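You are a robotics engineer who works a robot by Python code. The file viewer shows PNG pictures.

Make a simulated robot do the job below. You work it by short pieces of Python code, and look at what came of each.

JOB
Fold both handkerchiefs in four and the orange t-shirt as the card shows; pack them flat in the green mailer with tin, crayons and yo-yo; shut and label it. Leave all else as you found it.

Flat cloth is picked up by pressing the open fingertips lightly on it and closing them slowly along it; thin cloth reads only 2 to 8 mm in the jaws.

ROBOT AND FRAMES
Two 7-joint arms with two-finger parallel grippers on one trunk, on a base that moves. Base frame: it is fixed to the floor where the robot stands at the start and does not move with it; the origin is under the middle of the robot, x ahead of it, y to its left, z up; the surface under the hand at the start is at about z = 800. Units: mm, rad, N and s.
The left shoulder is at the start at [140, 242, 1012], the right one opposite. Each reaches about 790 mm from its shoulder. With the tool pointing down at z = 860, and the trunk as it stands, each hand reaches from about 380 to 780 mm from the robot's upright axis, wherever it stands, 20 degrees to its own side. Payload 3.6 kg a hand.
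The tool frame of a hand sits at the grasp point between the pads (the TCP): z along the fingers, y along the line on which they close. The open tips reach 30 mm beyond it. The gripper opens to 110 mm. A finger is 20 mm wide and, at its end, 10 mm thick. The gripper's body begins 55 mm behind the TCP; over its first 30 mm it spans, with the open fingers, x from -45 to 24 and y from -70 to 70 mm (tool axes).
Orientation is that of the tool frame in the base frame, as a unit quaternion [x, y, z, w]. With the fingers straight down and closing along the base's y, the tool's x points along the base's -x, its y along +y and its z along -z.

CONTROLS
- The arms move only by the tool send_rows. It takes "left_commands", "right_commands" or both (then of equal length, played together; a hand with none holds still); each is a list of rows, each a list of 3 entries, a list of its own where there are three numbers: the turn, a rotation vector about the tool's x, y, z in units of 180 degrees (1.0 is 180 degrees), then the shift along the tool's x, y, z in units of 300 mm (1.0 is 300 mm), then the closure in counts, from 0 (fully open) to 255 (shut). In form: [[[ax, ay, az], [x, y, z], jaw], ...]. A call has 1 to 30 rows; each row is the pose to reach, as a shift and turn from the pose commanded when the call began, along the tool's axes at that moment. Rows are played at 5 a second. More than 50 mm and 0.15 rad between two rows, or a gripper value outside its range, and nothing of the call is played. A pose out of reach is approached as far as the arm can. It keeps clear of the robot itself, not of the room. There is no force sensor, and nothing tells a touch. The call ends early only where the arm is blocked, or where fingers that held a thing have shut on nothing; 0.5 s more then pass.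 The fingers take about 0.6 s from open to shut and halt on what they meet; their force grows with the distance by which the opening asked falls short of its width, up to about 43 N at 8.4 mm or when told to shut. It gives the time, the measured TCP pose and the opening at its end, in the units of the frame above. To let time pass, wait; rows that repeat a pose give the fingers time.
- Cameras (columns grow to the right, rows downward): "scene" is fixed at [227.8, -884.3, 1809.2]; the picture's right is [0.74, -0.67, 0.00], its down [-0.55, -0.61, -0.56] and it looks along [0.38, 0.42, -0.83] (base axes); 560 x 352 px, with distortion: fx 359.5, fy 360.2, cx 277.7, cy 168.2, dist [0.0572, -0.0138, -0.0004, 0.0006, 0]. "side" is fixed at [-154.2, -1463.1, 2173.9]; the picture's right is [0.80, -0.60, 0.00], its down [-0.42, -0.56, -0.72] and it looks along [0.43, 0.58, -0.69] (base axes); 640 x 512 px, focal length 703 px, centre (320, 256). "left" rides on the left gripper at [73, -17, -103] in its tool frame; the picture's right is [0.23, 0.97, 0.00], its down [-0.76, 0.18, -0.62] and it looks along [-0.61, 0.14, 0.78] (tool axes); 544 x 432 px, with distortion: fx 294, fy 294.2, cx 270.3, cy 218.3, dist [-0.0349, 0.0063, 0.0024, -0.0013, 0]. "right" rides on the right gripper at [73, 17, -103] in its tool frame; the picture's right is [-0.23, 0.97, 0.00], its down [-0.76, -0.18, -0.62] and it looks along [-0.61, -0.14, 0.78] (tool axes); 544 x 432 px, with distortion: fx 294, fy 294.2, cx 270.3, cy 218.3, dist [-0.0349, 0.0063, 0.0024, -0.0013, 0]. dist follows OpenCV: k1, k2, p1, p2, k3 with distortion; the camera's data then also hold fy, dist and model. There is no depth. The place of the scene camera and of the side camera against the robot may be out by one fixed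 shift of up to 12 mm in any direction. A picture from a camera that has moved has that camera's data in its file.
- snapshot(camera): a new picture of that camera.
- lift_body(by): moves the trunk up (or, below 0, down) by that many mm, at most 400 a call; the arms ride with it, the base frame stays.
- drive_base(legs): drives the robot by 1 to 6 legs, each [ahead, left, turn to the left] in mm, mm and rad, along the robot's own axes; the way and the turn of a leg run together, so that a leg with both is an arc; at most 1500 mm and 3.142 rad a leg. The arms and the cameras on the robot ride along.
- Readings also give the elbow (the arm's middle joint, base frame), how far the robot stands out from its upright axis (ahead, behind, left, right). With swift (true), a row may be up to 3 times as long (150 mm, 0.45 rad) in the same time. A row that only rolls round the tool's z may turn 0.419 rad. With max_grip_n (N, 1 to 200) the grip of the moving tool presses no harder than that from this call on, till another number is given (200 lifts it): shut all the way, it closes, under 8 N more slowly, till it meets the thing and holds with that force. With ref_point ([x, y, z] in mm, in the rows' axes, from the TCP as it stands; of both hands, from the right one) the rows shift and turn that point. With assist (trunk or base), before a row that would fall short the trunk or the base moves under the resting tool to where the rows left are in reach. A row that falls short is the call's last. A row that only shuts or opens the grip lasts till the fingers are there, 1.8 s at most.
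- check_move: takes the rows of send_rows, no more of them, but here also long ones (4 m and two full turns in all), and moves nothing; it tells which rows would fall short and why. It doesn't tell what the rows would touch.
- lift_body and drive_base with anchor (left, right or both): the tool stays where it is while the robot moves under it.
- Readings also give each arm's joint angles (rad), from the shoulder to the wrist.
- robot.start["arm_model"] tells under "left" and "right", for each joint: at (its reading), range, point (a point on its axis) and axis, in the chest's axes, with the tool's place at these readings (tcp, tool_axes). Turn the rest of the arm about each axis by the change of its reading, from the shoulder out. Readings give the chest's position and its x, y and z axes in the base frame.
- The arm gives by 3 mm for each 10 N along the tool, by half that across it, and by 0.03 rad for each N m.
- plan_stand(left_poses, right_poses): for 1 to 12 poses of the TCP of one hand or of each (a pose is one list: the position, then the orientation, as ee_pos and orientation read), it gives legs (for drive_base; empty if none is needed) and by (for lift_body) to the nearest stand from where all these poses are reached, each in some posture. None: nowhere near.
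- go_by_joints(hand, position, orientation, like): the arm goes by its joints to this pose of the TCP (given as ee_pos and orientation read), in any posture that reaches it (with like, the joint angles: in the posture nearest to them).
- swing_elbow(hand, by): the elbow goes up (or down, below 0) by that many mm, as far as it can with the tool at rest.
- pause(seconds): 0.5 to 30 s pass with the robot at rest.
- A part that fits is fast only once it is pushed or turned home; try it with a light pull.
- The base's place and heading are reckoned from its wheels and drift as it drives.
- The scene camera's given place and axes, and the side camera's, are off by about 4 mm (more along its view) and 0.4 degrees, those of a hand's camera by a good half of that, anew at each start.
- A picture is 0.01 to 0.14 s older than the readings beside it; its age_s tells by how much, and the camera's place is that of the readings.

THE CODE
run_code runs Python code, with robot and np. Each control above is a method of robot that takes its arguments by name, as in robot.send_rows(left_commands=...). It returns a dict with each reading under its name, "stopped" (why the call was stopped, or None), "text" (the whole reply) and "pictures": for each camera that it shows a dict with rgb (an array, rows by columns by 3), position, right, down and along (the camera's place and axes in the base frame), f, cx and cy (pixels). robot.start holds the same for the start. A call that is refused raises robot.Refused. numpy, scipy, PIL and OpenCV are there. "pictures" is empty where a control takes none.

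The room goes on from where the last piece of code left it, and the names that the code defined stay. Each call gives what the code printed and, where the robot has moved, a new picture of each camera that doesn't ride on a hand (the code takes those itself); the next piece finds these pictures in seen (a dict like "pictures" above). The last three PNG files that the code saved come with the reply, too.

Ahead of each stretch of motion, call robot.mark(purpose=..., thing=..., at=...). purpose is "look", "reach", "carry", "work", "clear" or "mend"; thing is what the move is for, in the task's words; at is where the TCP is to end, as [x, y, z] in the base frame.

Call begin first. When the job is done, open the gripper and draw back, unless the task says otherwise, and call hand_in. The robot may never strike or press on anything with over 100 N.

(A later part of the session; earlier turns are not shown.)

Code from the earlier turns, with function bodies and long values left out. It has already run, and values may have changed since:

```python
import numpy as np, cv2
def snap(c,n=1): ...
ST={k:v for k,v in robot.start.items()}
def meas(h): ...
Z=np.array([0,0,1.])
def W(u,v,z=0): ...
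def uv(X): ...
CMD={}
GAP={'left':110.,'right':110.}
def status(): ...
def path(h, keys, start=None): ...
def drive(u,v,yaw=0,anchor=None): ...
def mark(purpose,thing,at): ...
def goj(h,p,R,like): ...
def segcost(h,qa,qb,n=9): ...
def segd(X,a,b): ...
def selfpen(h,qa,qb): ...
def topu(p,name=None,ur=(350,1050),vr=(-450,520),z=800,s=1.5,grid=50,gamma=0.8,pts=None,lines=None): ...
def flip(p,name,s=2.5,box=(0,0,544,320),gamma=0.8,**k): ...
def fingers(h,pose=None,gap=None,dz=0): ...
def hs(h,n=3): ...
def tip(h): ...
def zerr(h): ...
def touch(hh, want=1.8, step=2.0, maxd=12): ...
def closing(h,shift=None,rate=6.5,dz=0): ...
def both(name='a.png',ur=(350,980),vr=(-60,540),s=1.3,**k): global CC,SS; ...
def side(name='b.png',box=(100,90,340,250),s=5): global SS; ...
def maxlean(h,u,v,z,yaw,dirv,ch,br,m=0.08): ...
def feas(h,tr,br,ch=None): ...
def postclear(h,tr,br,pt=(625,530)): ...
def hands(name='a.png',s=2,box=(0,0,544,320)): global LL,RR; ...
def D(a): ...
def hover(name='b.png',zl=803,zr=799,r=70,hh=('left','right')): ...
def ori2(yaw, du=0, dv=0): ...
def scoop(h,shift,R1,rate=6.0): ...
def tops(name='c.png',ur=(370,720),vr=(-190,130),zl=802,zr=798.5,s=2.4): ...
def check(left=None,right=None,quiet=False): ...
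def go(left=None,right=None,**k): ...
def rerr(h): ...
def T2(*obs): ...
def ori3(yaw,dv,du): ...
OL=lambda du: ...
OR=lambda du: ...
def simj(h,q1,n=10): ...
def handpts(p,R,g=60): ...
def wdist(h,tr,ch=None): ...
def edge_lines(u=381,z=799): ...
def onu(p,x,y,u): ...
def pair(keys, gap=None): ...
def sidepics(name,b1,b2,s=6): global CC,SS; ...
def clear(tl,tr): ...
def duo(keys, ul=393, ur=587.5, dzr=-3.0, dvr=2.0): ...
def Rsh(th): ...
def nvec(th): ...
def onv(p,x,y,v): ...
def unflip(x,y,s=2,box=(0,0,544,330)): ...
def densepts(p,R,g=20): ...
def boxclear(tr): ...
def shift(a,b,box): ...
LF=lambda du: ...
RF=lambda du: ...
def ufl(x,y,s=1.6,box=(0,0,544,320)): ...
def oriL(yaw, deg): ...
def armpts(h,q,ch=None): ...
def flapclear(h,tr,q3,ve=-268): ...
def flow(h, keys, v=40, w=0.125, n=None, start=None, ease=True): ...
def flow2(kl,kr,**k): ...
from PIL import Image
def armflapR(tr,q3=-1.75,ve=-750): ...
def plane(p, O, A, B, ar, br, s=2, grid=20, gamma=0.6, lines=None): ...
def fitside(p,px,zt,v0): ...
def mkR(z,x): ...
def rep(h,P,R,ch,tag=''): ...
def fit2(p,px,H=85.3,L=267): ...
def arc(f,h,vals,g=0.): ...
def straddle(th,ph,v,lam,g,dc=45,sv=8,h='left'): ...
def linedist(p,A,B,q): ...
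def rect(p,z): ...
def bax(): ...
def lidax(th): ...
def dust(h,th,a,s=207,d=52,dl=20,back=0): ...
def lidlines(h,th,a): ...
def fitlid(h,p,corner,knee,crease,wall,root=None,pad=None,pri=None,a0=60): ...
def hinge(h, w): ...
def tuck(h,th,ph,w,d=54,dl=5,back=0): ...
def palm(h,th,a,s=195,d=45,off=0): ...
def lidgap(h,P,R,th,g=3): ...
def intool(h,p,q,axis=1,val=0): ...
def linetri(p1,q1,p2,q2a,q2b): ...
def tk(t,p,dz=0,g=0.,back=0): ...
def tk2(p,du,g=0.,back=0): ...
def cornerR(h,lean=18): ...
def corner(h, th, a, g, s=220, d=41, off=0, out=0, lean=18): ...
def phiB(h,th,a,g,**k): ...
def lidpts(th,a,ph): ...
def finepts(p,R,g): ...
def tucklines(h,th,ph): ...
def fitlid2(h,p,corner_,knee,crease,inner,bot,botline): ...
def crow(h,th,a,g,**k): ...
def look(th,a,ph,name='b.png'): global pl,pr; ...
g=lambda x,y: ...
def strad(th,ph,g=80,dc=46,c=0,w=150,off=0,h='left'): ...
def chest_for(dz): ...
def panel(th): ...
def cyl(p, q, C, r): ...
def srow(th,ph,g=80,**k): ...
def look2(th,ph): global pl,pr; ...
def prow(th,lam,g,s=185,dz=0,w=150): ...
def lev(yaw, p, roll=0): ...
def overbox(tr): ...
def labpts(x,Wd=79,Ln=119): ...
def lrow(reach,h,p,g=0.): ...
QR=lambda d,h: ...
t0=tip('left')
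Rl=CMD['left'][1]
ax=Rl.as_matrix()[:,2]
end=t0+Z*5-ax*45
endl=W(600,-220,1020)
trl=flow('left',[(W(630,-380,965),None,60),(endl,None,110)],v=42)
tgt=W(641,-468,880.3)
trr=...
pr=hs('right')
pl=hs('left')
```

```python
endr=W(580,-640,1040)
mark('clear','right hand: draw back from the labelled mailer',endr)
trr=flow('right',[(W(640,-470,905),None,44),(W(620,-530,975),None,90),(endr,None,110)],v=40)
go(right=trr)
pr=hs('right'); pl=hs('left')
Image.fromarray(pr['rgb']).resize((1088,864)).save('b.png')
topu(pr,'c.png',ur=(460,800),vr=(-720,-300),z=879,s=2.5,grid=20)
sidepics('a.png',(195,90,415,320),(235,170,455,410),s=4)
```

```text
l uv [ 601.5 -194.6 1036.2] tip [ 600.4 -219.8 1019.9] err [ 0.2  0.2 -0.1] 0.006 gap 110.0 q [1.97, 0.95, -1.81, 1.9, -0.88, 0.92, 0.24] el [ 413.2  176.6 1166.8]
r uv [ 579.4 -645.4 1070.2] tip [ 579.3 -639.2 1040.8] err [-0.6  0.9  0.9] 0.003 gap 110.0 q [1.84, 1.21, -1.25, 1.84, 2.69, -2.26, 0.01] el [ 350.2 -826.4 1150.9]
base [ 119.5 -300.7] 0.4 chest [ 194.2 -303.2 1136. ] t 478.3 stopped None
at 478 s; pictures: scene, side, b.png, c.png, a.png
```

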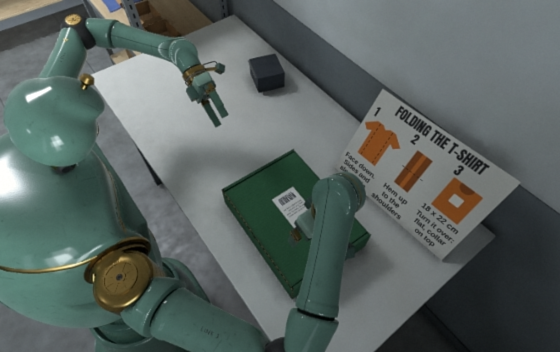

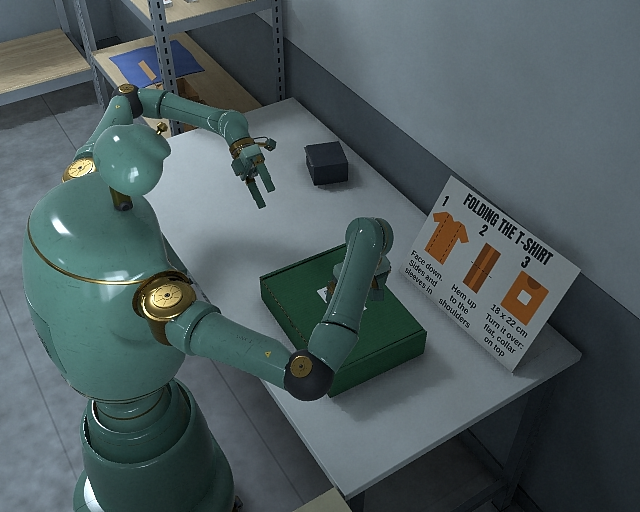

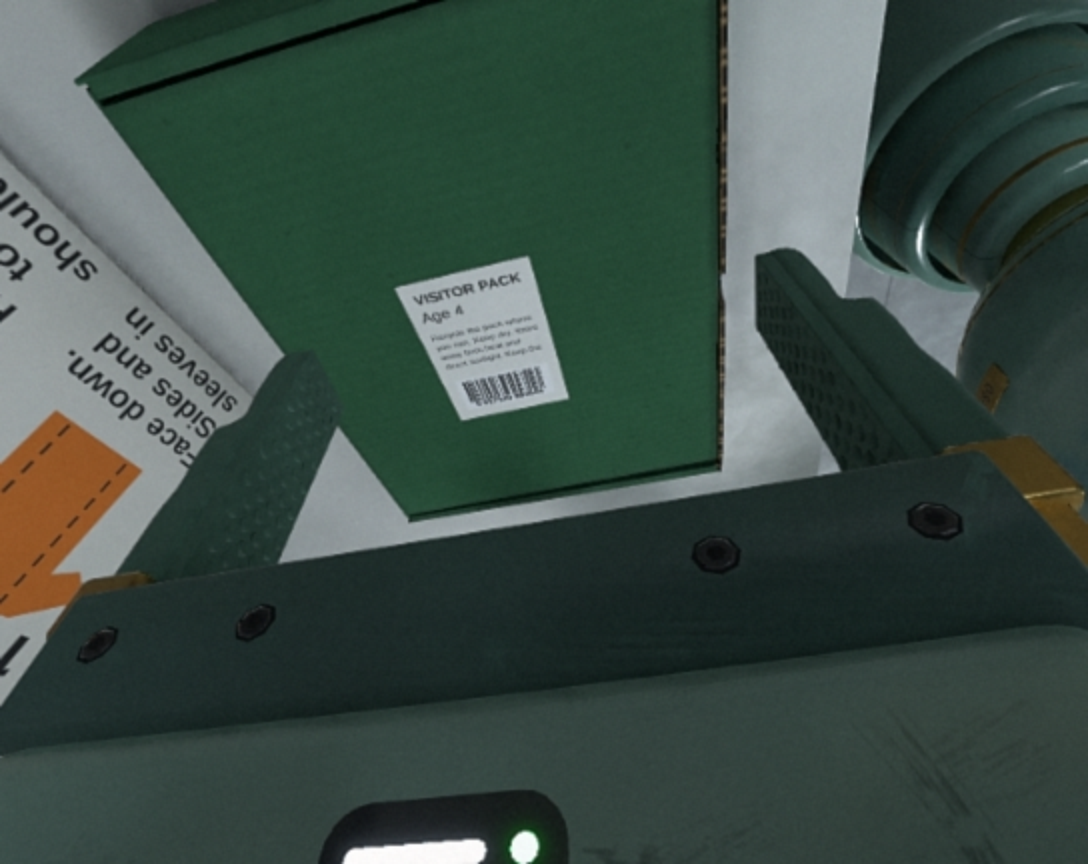

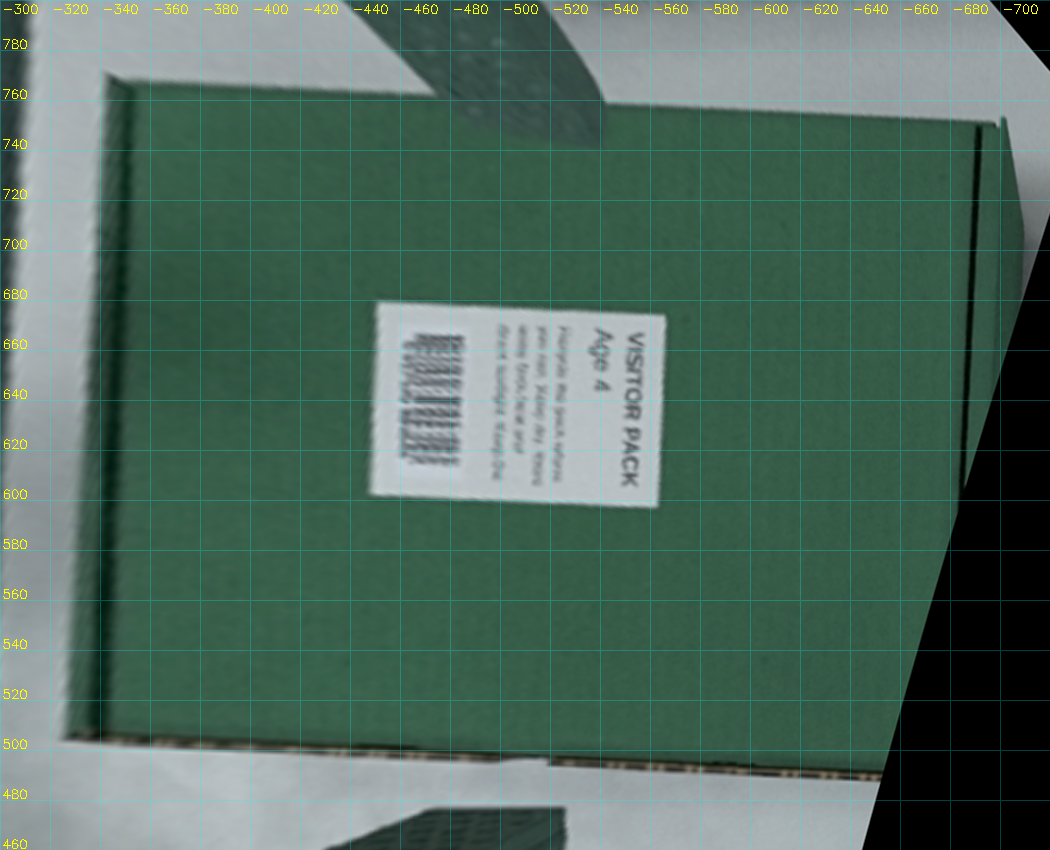

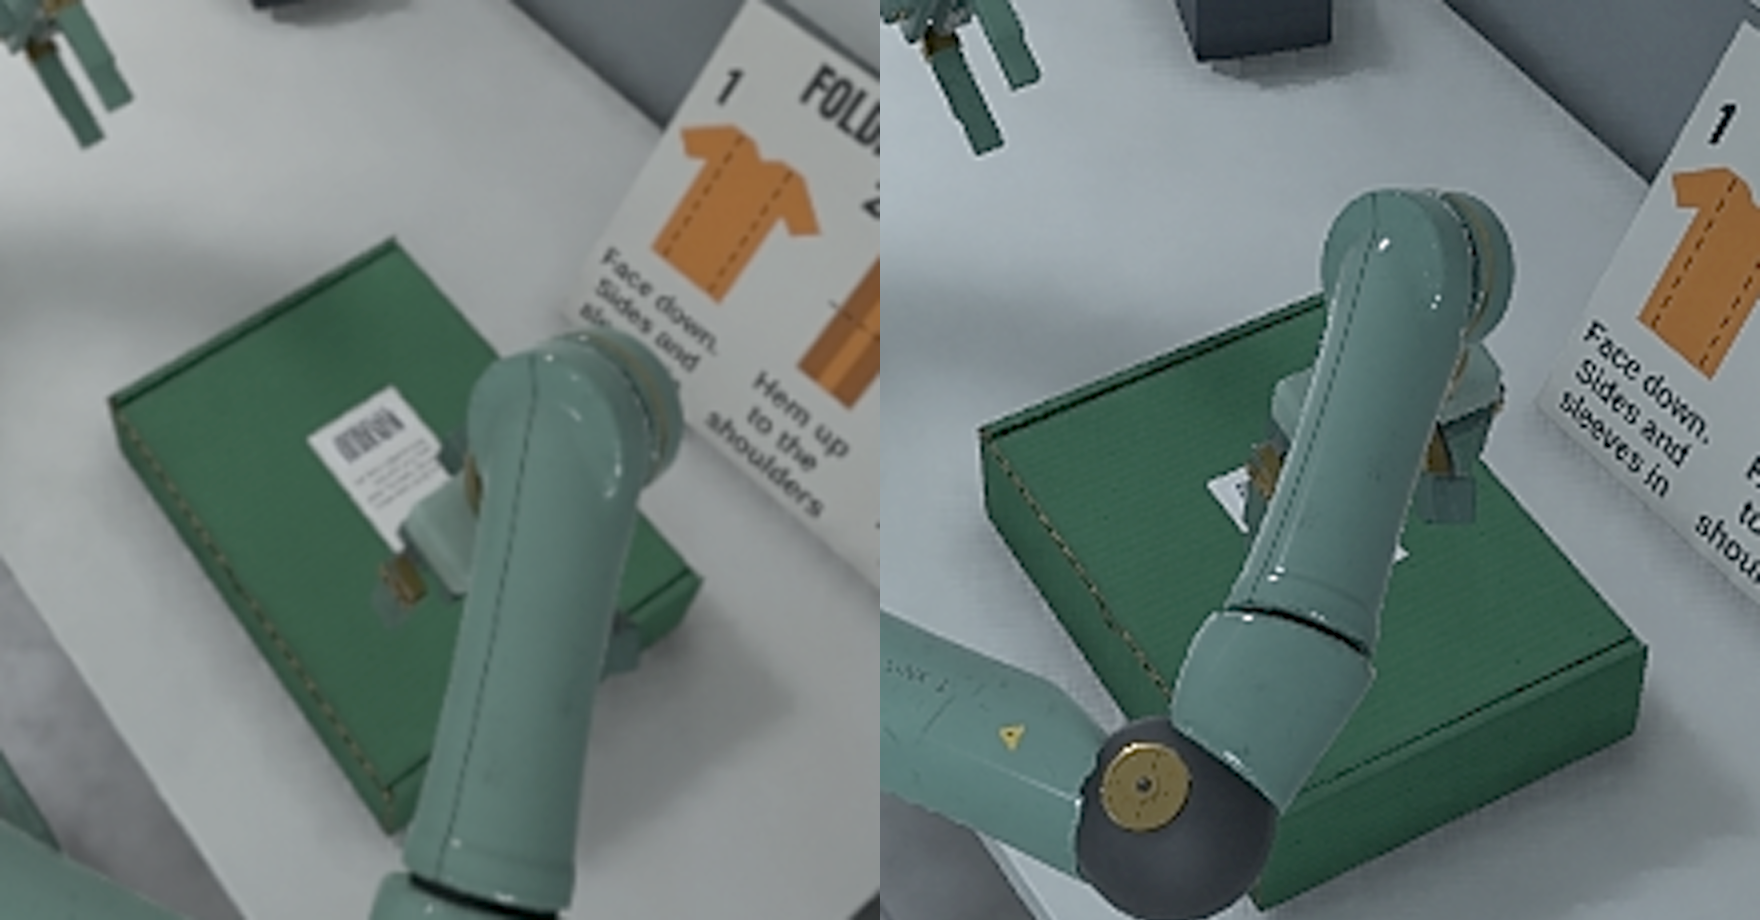

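```python
s0=robot.start['pictures']
c=snap('scene',4); s=snap('side',4)
a=np.vstack([cv2.resize(s0['scene']['rgb'],None,fx=2,fy=2,interpolation=cv2.INTER_CUBIC),cv2.resize(c['rgb'],None,fx=2,fy=2,interpolation=cv2.INTER_CUBIC)])
Image.fromarray(a).save('a.png')
b=np.hstack([cv2.resize(s0['side']['rgb'],None,fx=1.5,fy=1.5,interpolation=cv2.INTER_CUBIC),cv2.resize(s['rgb'],None,fx=1.5,fy=1.5,interpolation=cv2.INTER_CUBIC)])
Image.fromarray(b).save('b.png')
t0=topu(s0['side'],None,ur=(380,900),vr=(-800,-200),z=880,s=1.5,grid=50); t1=topu(s,None,ur=(380,900),vr=(-800,-200),z=880,s=1.5,grid=50)
Image.fromarray(np.hstack([t0,t1])).save('c.png')
```

```text
at 478 s; pictures: a.png, b.png, c.png
```

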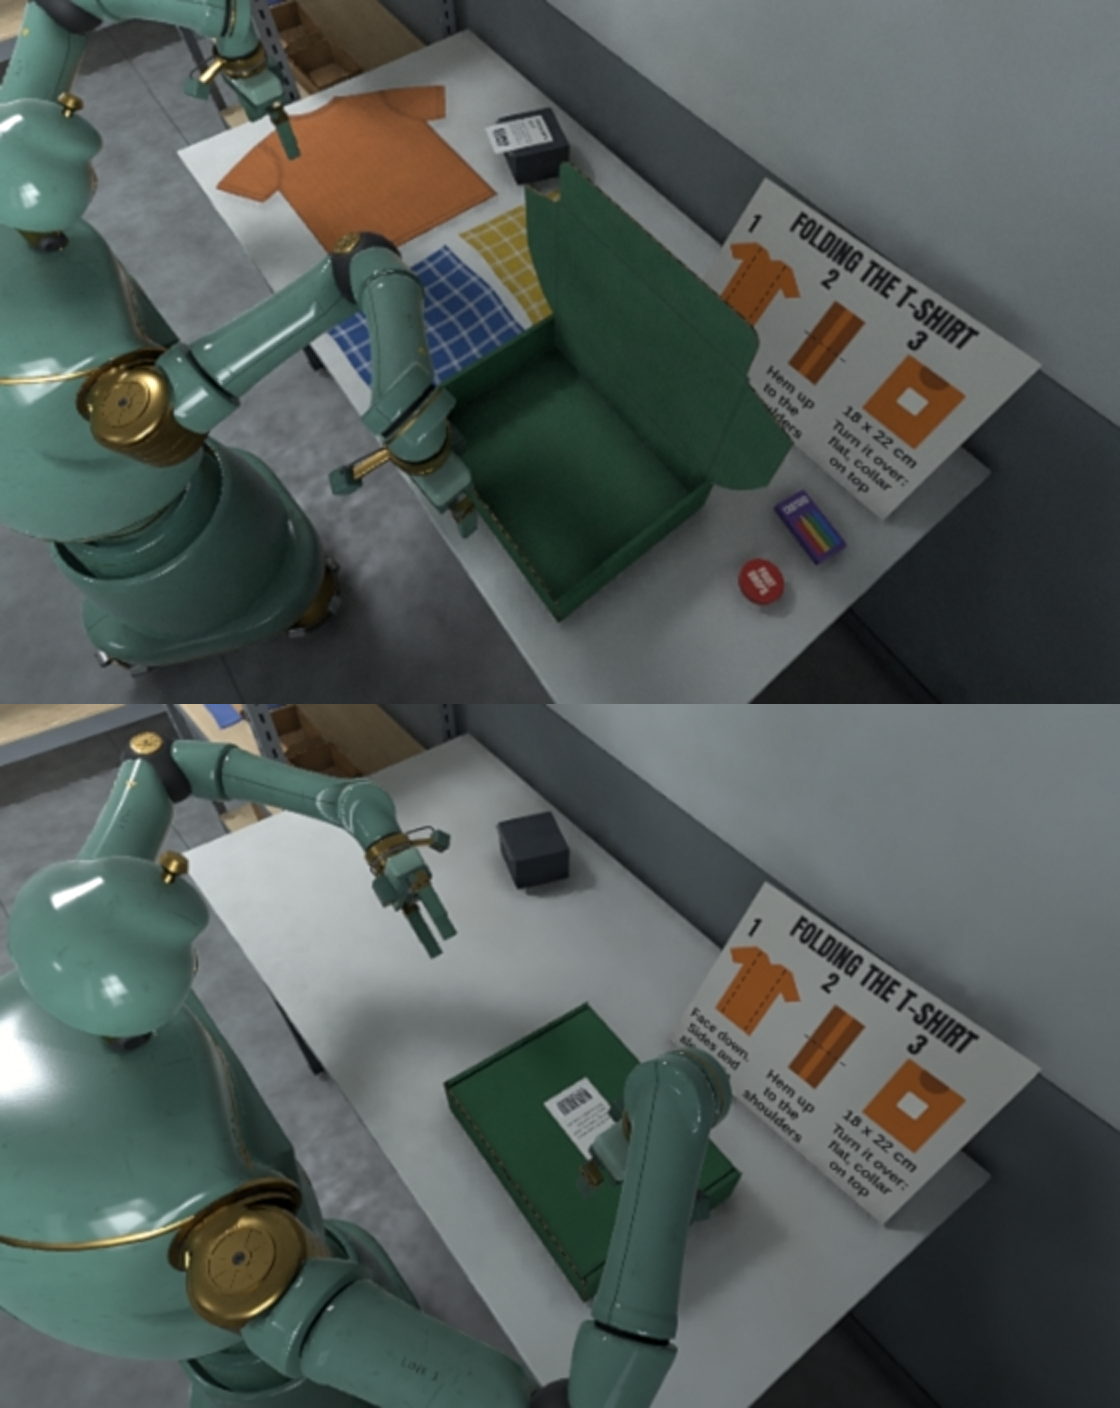

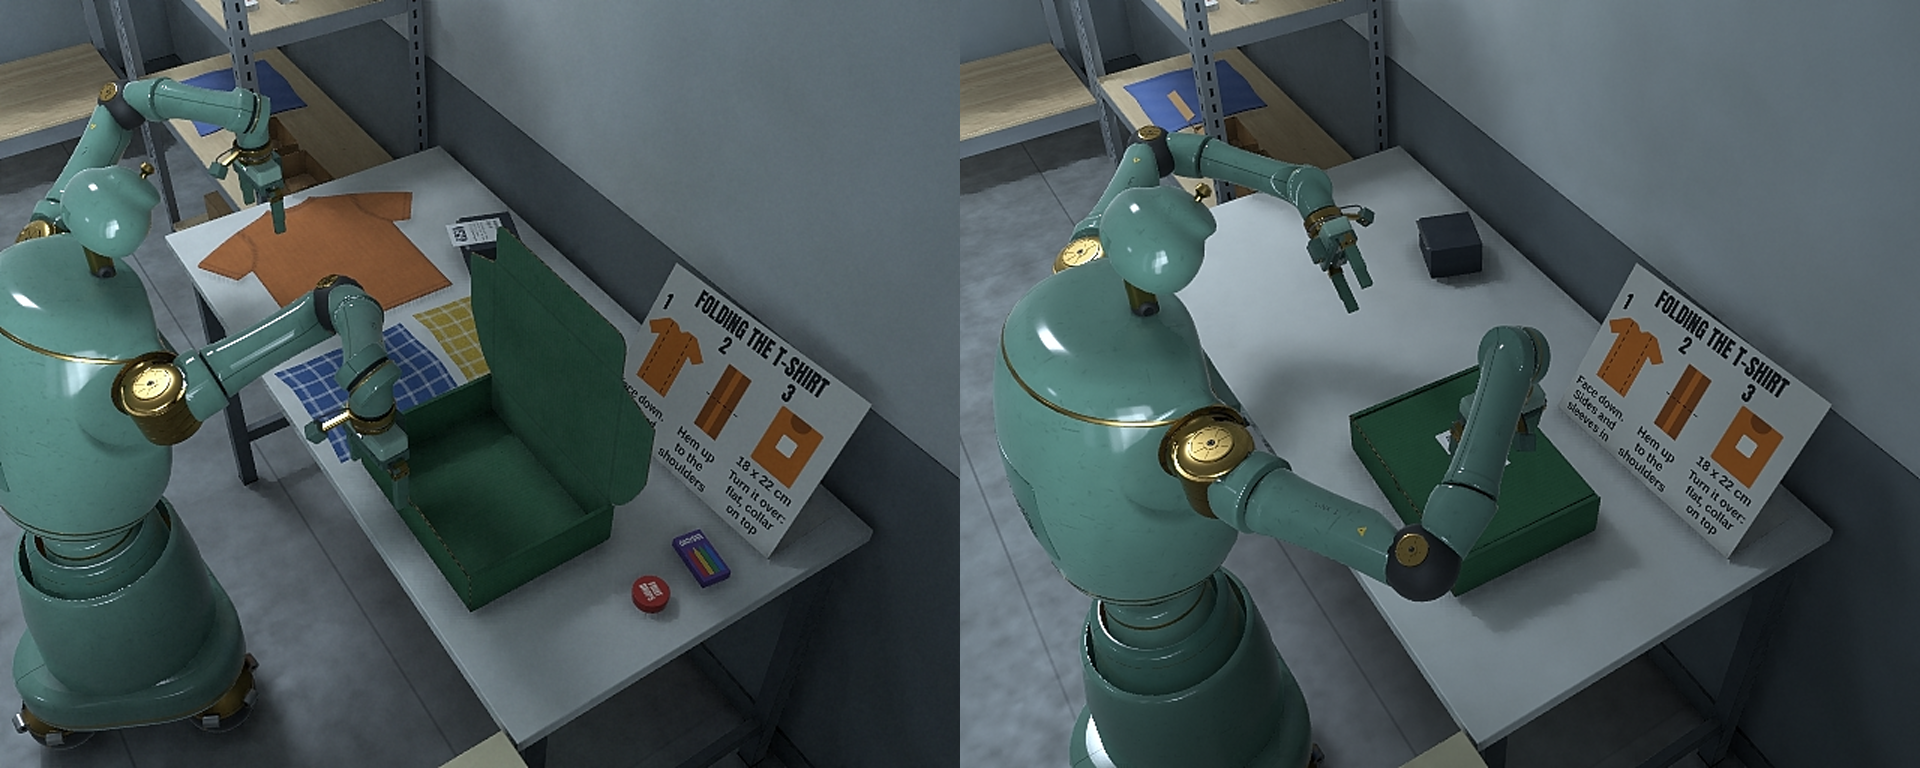

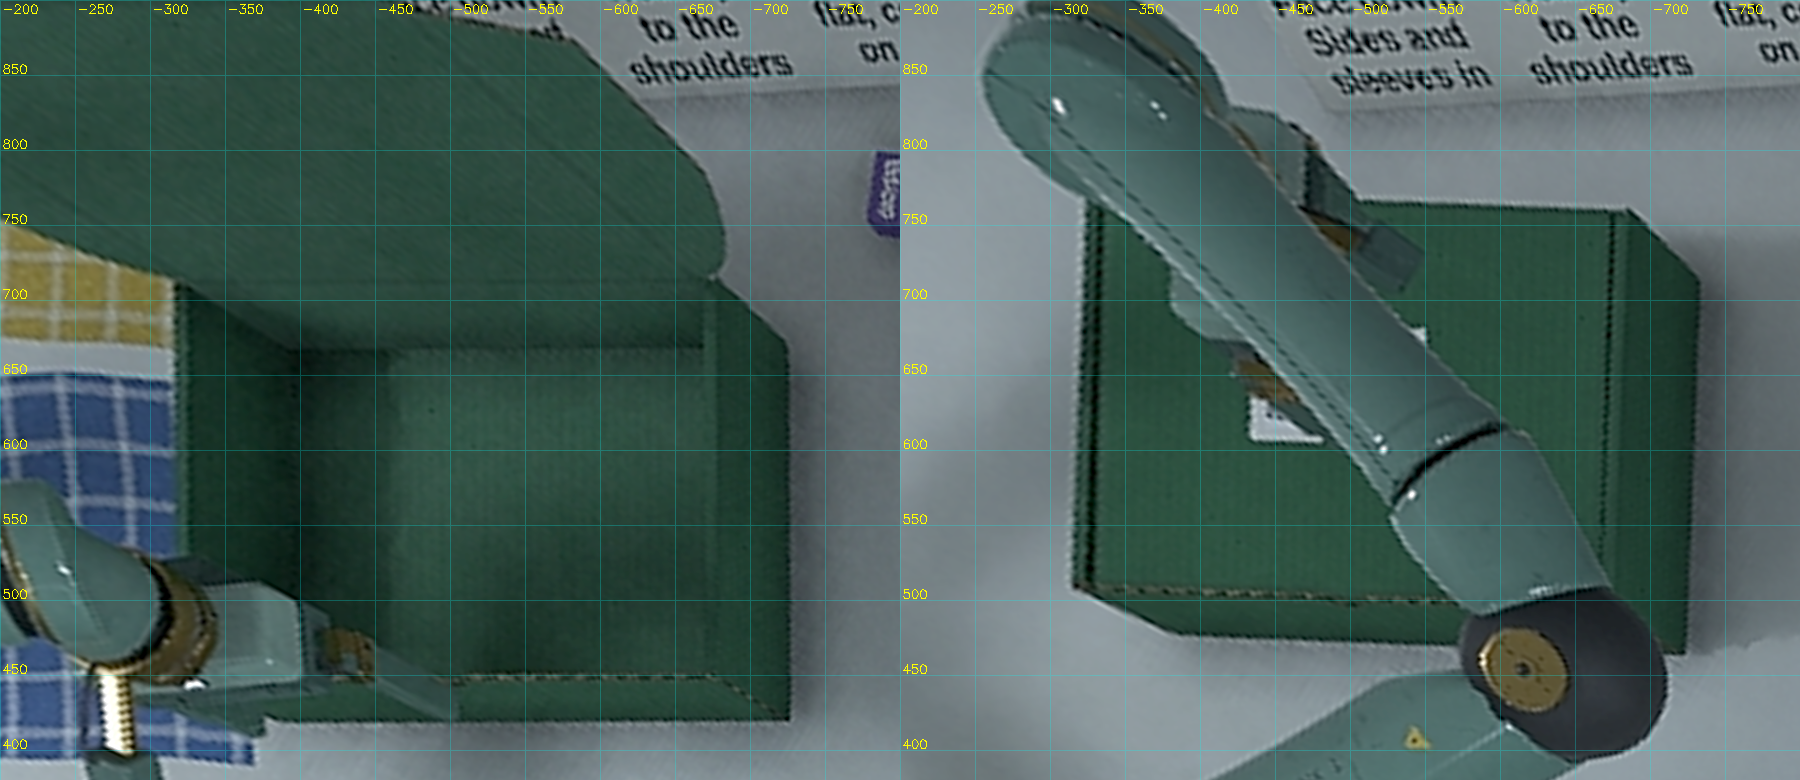

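```python
Rr=CMD['right'][1]
tgt=W(784,-508,861)
mark('reach','mailer: fingers behind its back wall',tgt)
trr=flow('right',[(W(700,-560,985),None,40),(W(775,-514,925),None,0),(W(784,-508,890),None,0),(tgt,None,0)],v=38)
print(len(trr))
go(right=trr)
pr=hs('right')
Image.fromarray(pr['rgb']).resize((1088,864)).save('b.png')
topu(pr,'c.png',ur=(640,900),vr=(-640,-340),z=879,s=3,grid=20)
```

```text
10
l uv [ 601.6 -194.6 1036.2] tip [ 600.4 -219.8 1019.9] err [ 0.3  0.3 -0.1] 0.004 gap 110.0 q [1.97, 0.95, -1.81, 1.9, -0.88, 0.92, 0.24] el [ 413.2  176.6 1166.8]
r uv [ 783.7 -512.9  890.6] tip [ 783.7 -506.7  861.2] err [-0.3  1.3  0.3] 0.001 gap 0.0 q [1.52, 0.39, -1.18, 0.84, 2.0, -1.88, -0.52] el [ 506.5 -638.3 1070. ]
base [ 119.5 -300.7] 0.4 chest [ 194.2 -303.1 1136. ] t 480.8 stopped None
at 481 s; pictures: scene, side, b.png, c.png
```

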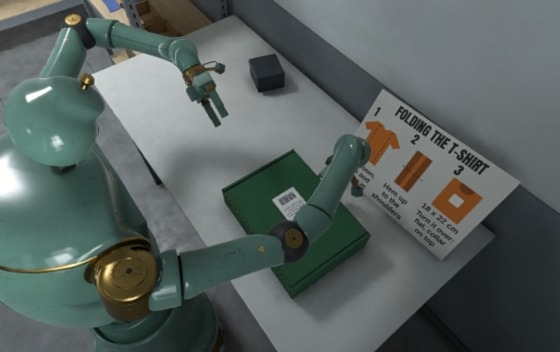

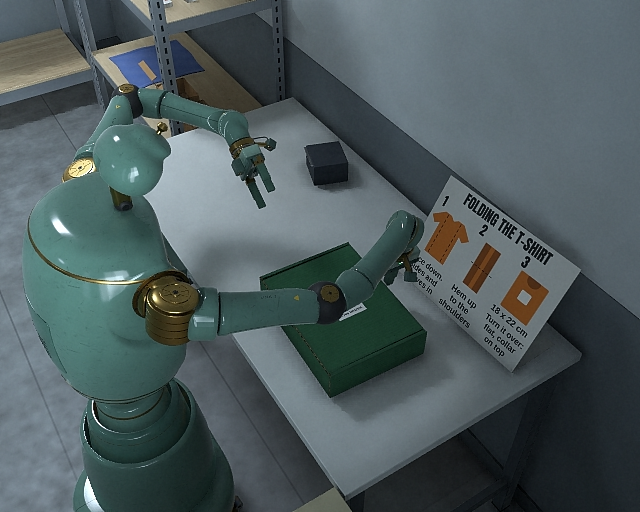

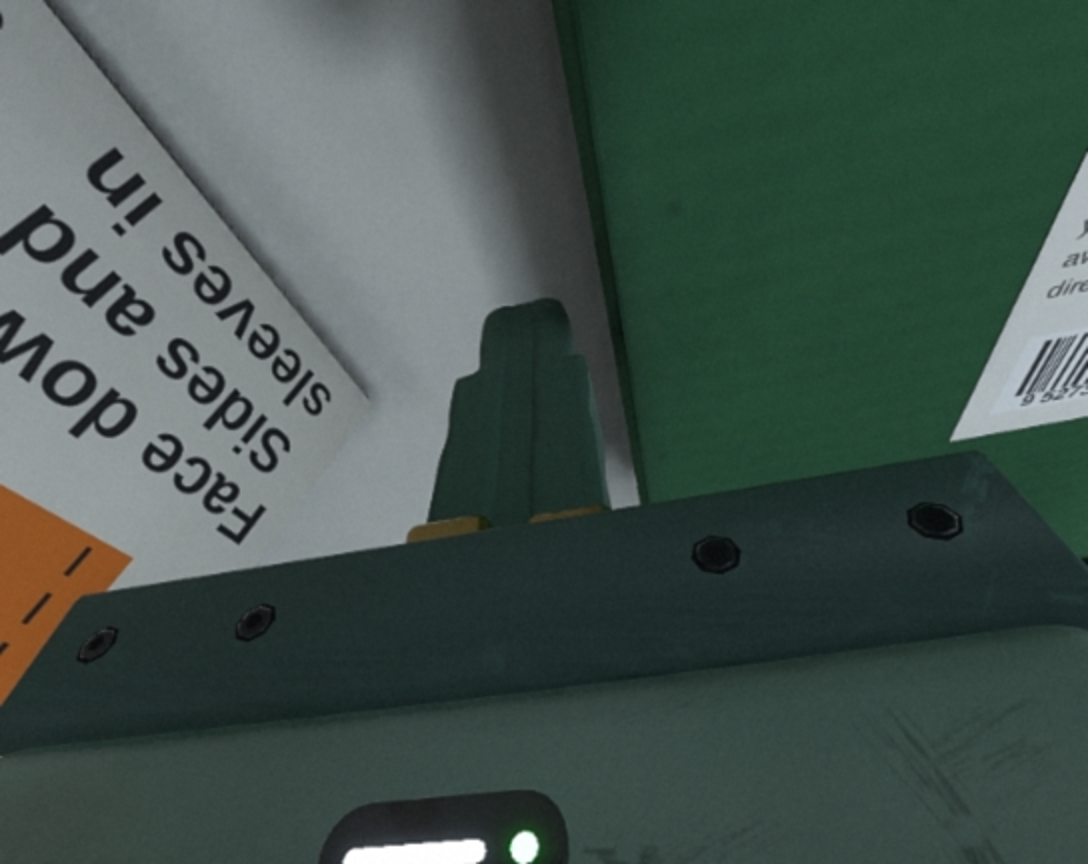

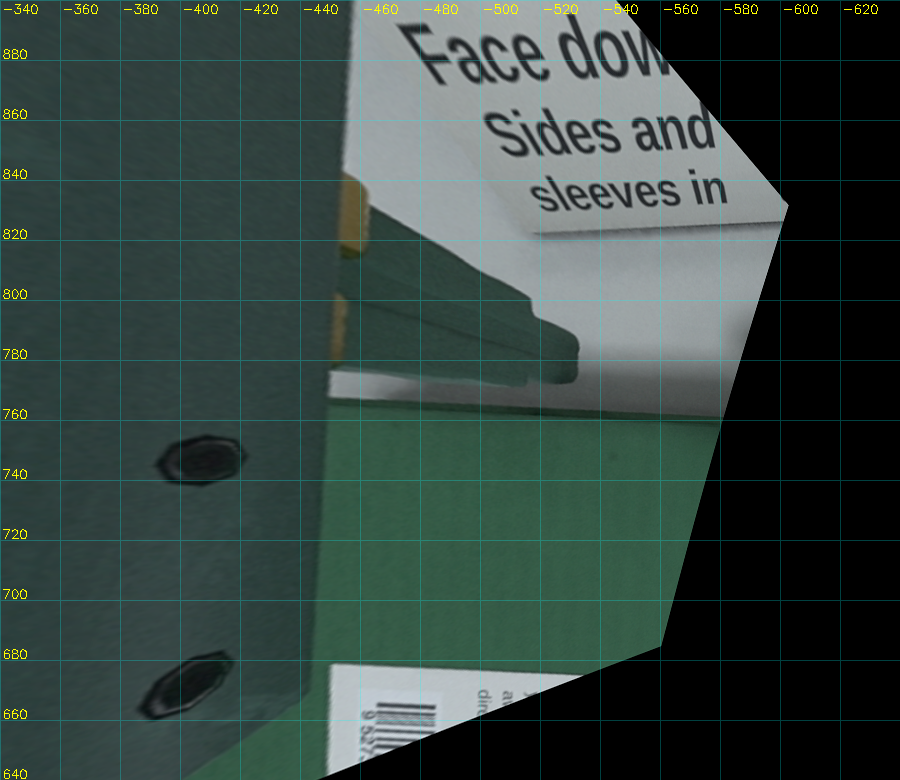

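```python
tgt=W(723,-506,861)
mark('mend','mailer: slide it back to where it stood',tgt)
go(right=flow('right',[(tgt,None,0)],v=11))
ok=ST.get('stopped') is None and np.linalg.norm(meas('right')[0]-CMD['right'][0])<4
print(ok)
if ok:
    endr=W(600,-700,1040)
    mark('clear','right hand: draw back from the mailer',endr)
    go(right=flow('right',[(W(731,-506,872),None,0),(W(730,-515,915),None,0),(W(690,-580,985),None,60),(endr,None,110)],v=36))
pr=hs('right')
Image.fromarray(pr['rgb']).resize((1088,864)).save('b.png')
s=snap('side',4)
t1=topu(s,None,ur=(380,900),vr=(-800,-200),z=880,s=1.5,grid=50); t2=topu(pr,None,ur=(380,900),vr=(-800,-200),z=879,s=1.5,grid=50)
Image.fromarray(np.hstack([t1,t2])).save('c.png')
sidepics('a.png',(195,90,415,320),(235,170,455,410),s=4)
```

```text
l uv [ 601.6 -194.7 1036.1] tip [ 600.4 -219.9 1019.8] err [ 0.3  0.2 -0.2] 0.004 gap 110.0 q [1.97, 0.95, -1.81, 1.9, -0.88, 0.92, 0.24] el [ 413.2  176.6 1166.8]
r uv [ 722.8 -510.9  890.7] tip [ 722.7 -504.7  861.3] err [-0.2  1.4  0.4] 0.003 gap 0.0 q [1.45, 0.61, -1.2, 1.31, 2.03, -1.88, -0.27] el [ 475.9 -700.3 1056.9]
base [ 119.5 -300.7] 0.4 chest [ 194.3 -303.1 1136. ] t 482.4 stopped None
True
l uv [ 601.5 -194.6 1036.2] tip [ 600.4 -219.8 1019.9] err [ 0.2  0.2 -0.1] 0.006 gap 110.0 q [1.97, 0.95, -1.81, 1.9, -0.88, 0.92, 0.24] el [ 413.2  176.6 1166.8]
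r uv [ 599.4 -705.1 1069.5] tip [ 599.5 -699.  1040.1] err [-0.6  1.1  0.2] 0.005 gap 110.0 q [1.81, 1.23, -1.23, 1.65, 2.69, -2.36, -0.14] el [ 343.6 -830.2 1147.9]
base [ 119.5 -300.7] 0.4 chest [ 194.2 -303.1 1136. ] t 485.3 stopped None
at 485 s; pictures: scene, side, b.png, c.png, a.png
```

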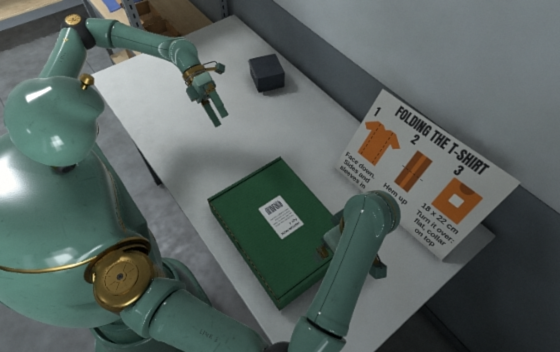

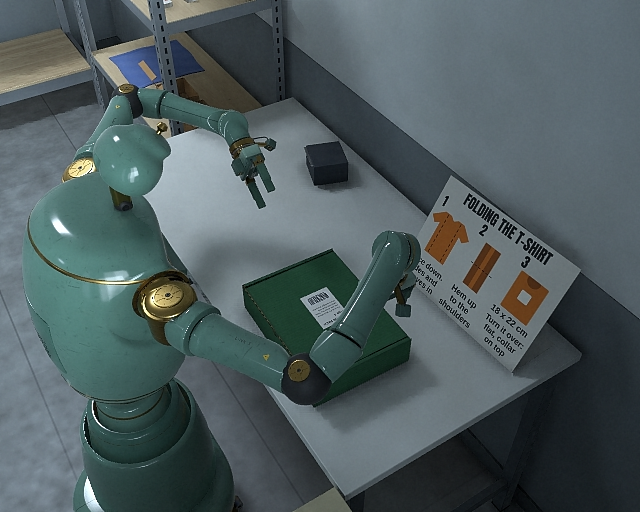

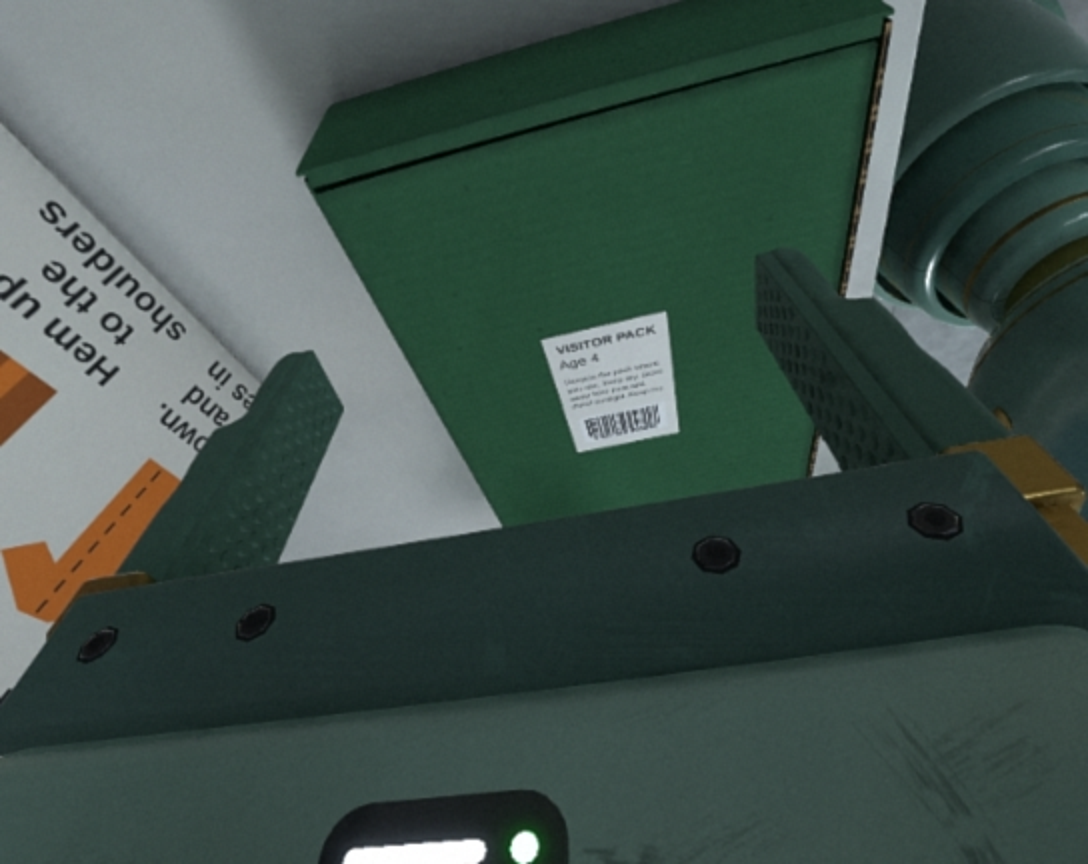

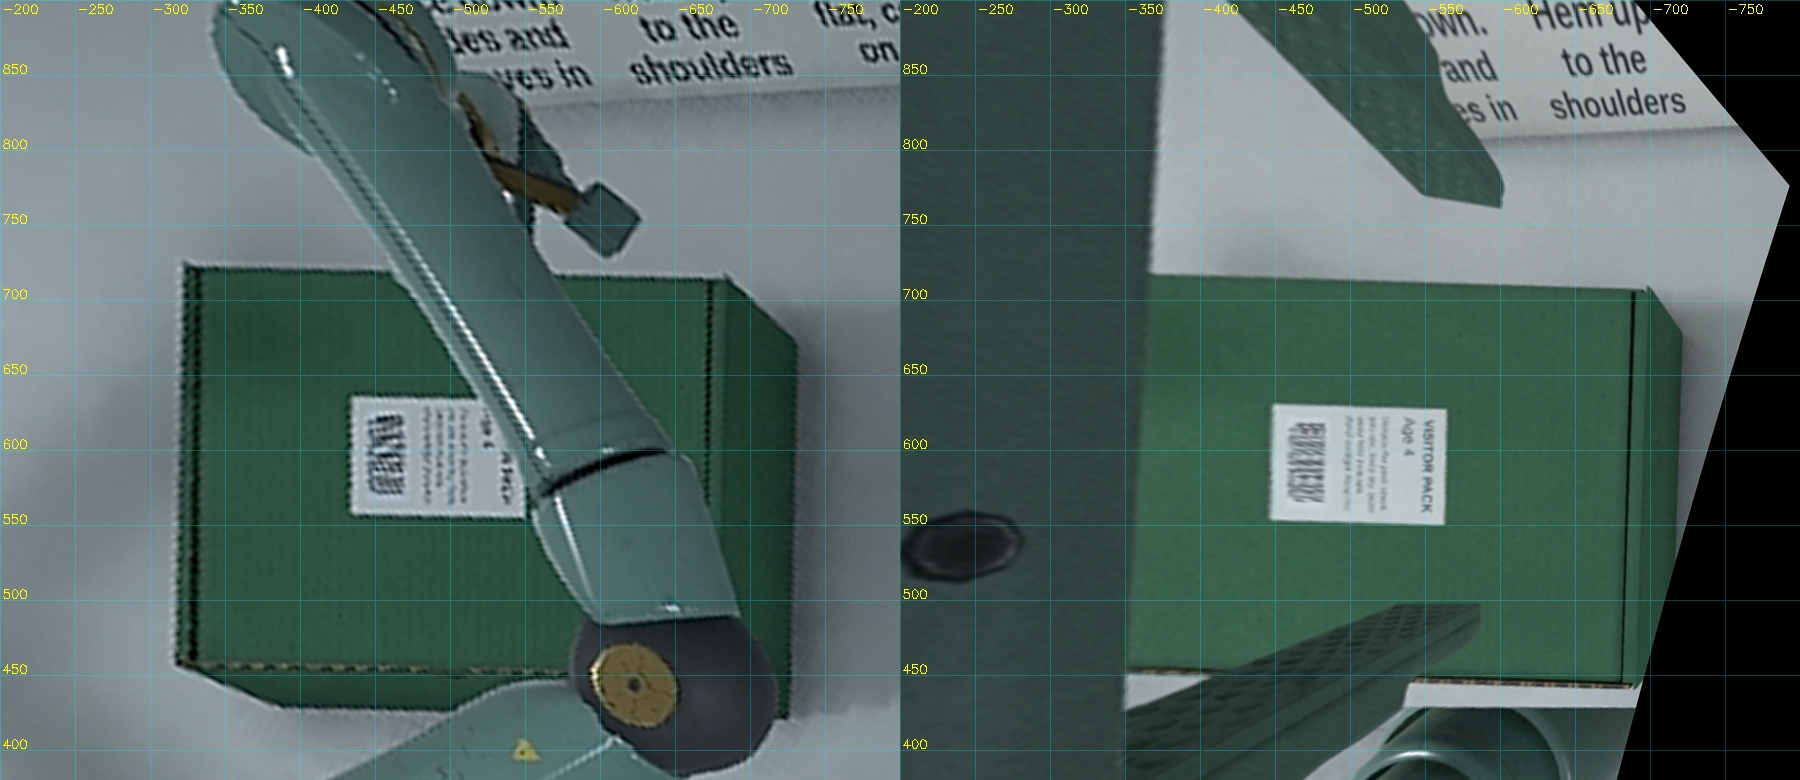

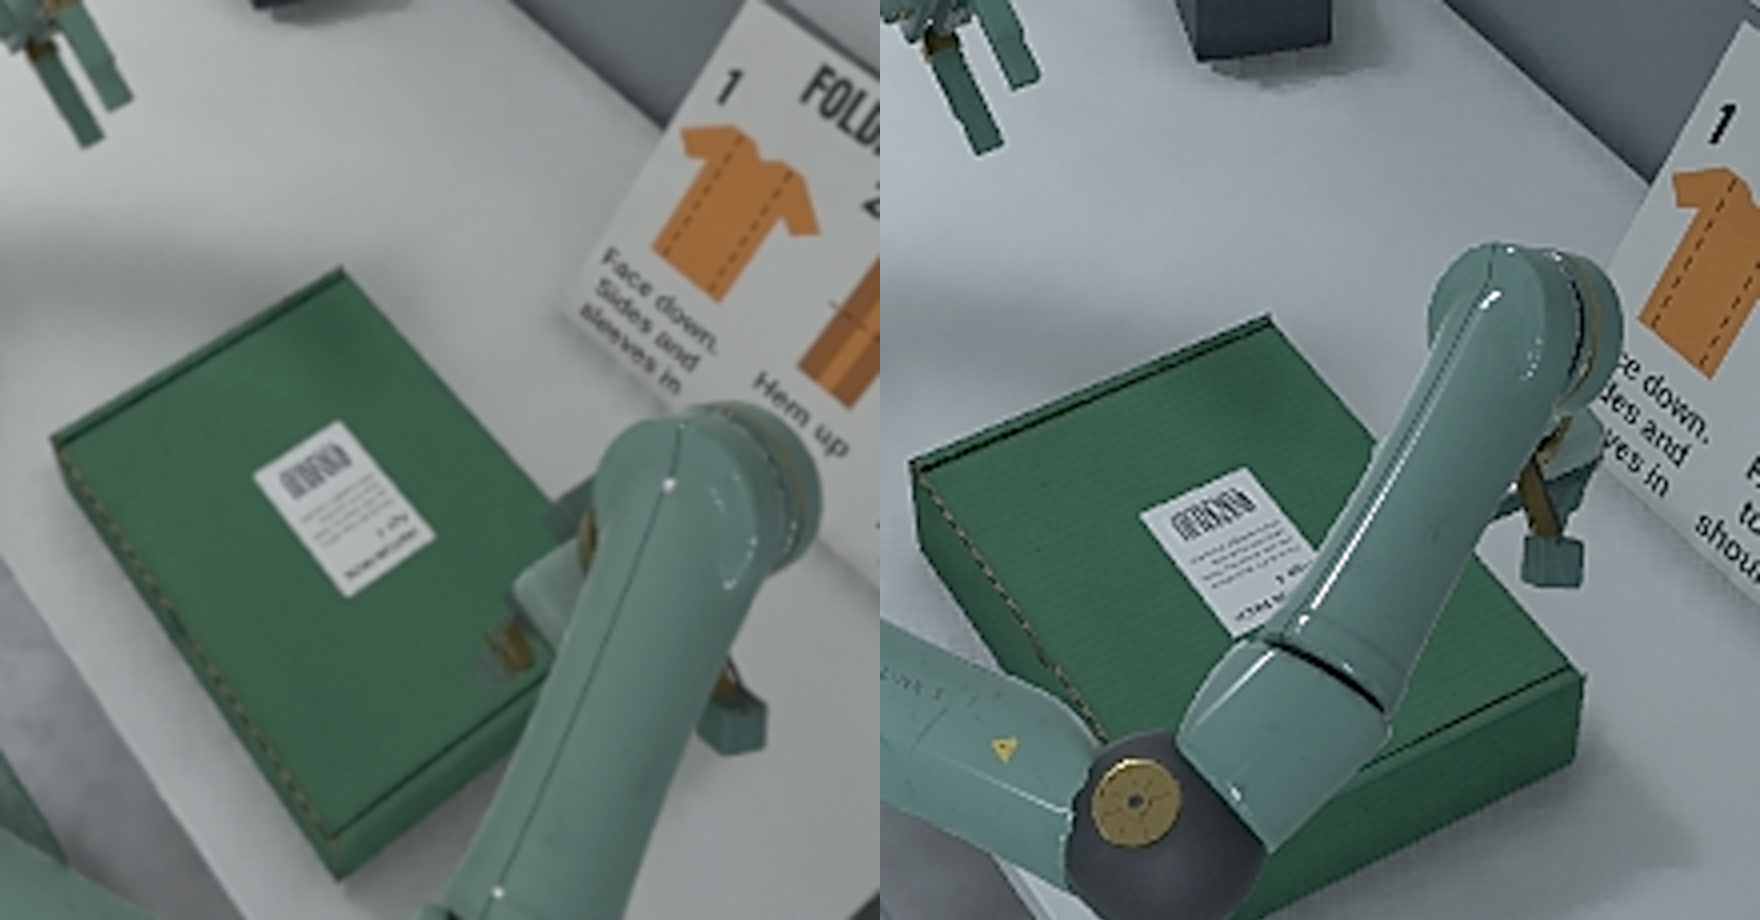

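Request:
hand_in()

```text
Handed in.
```

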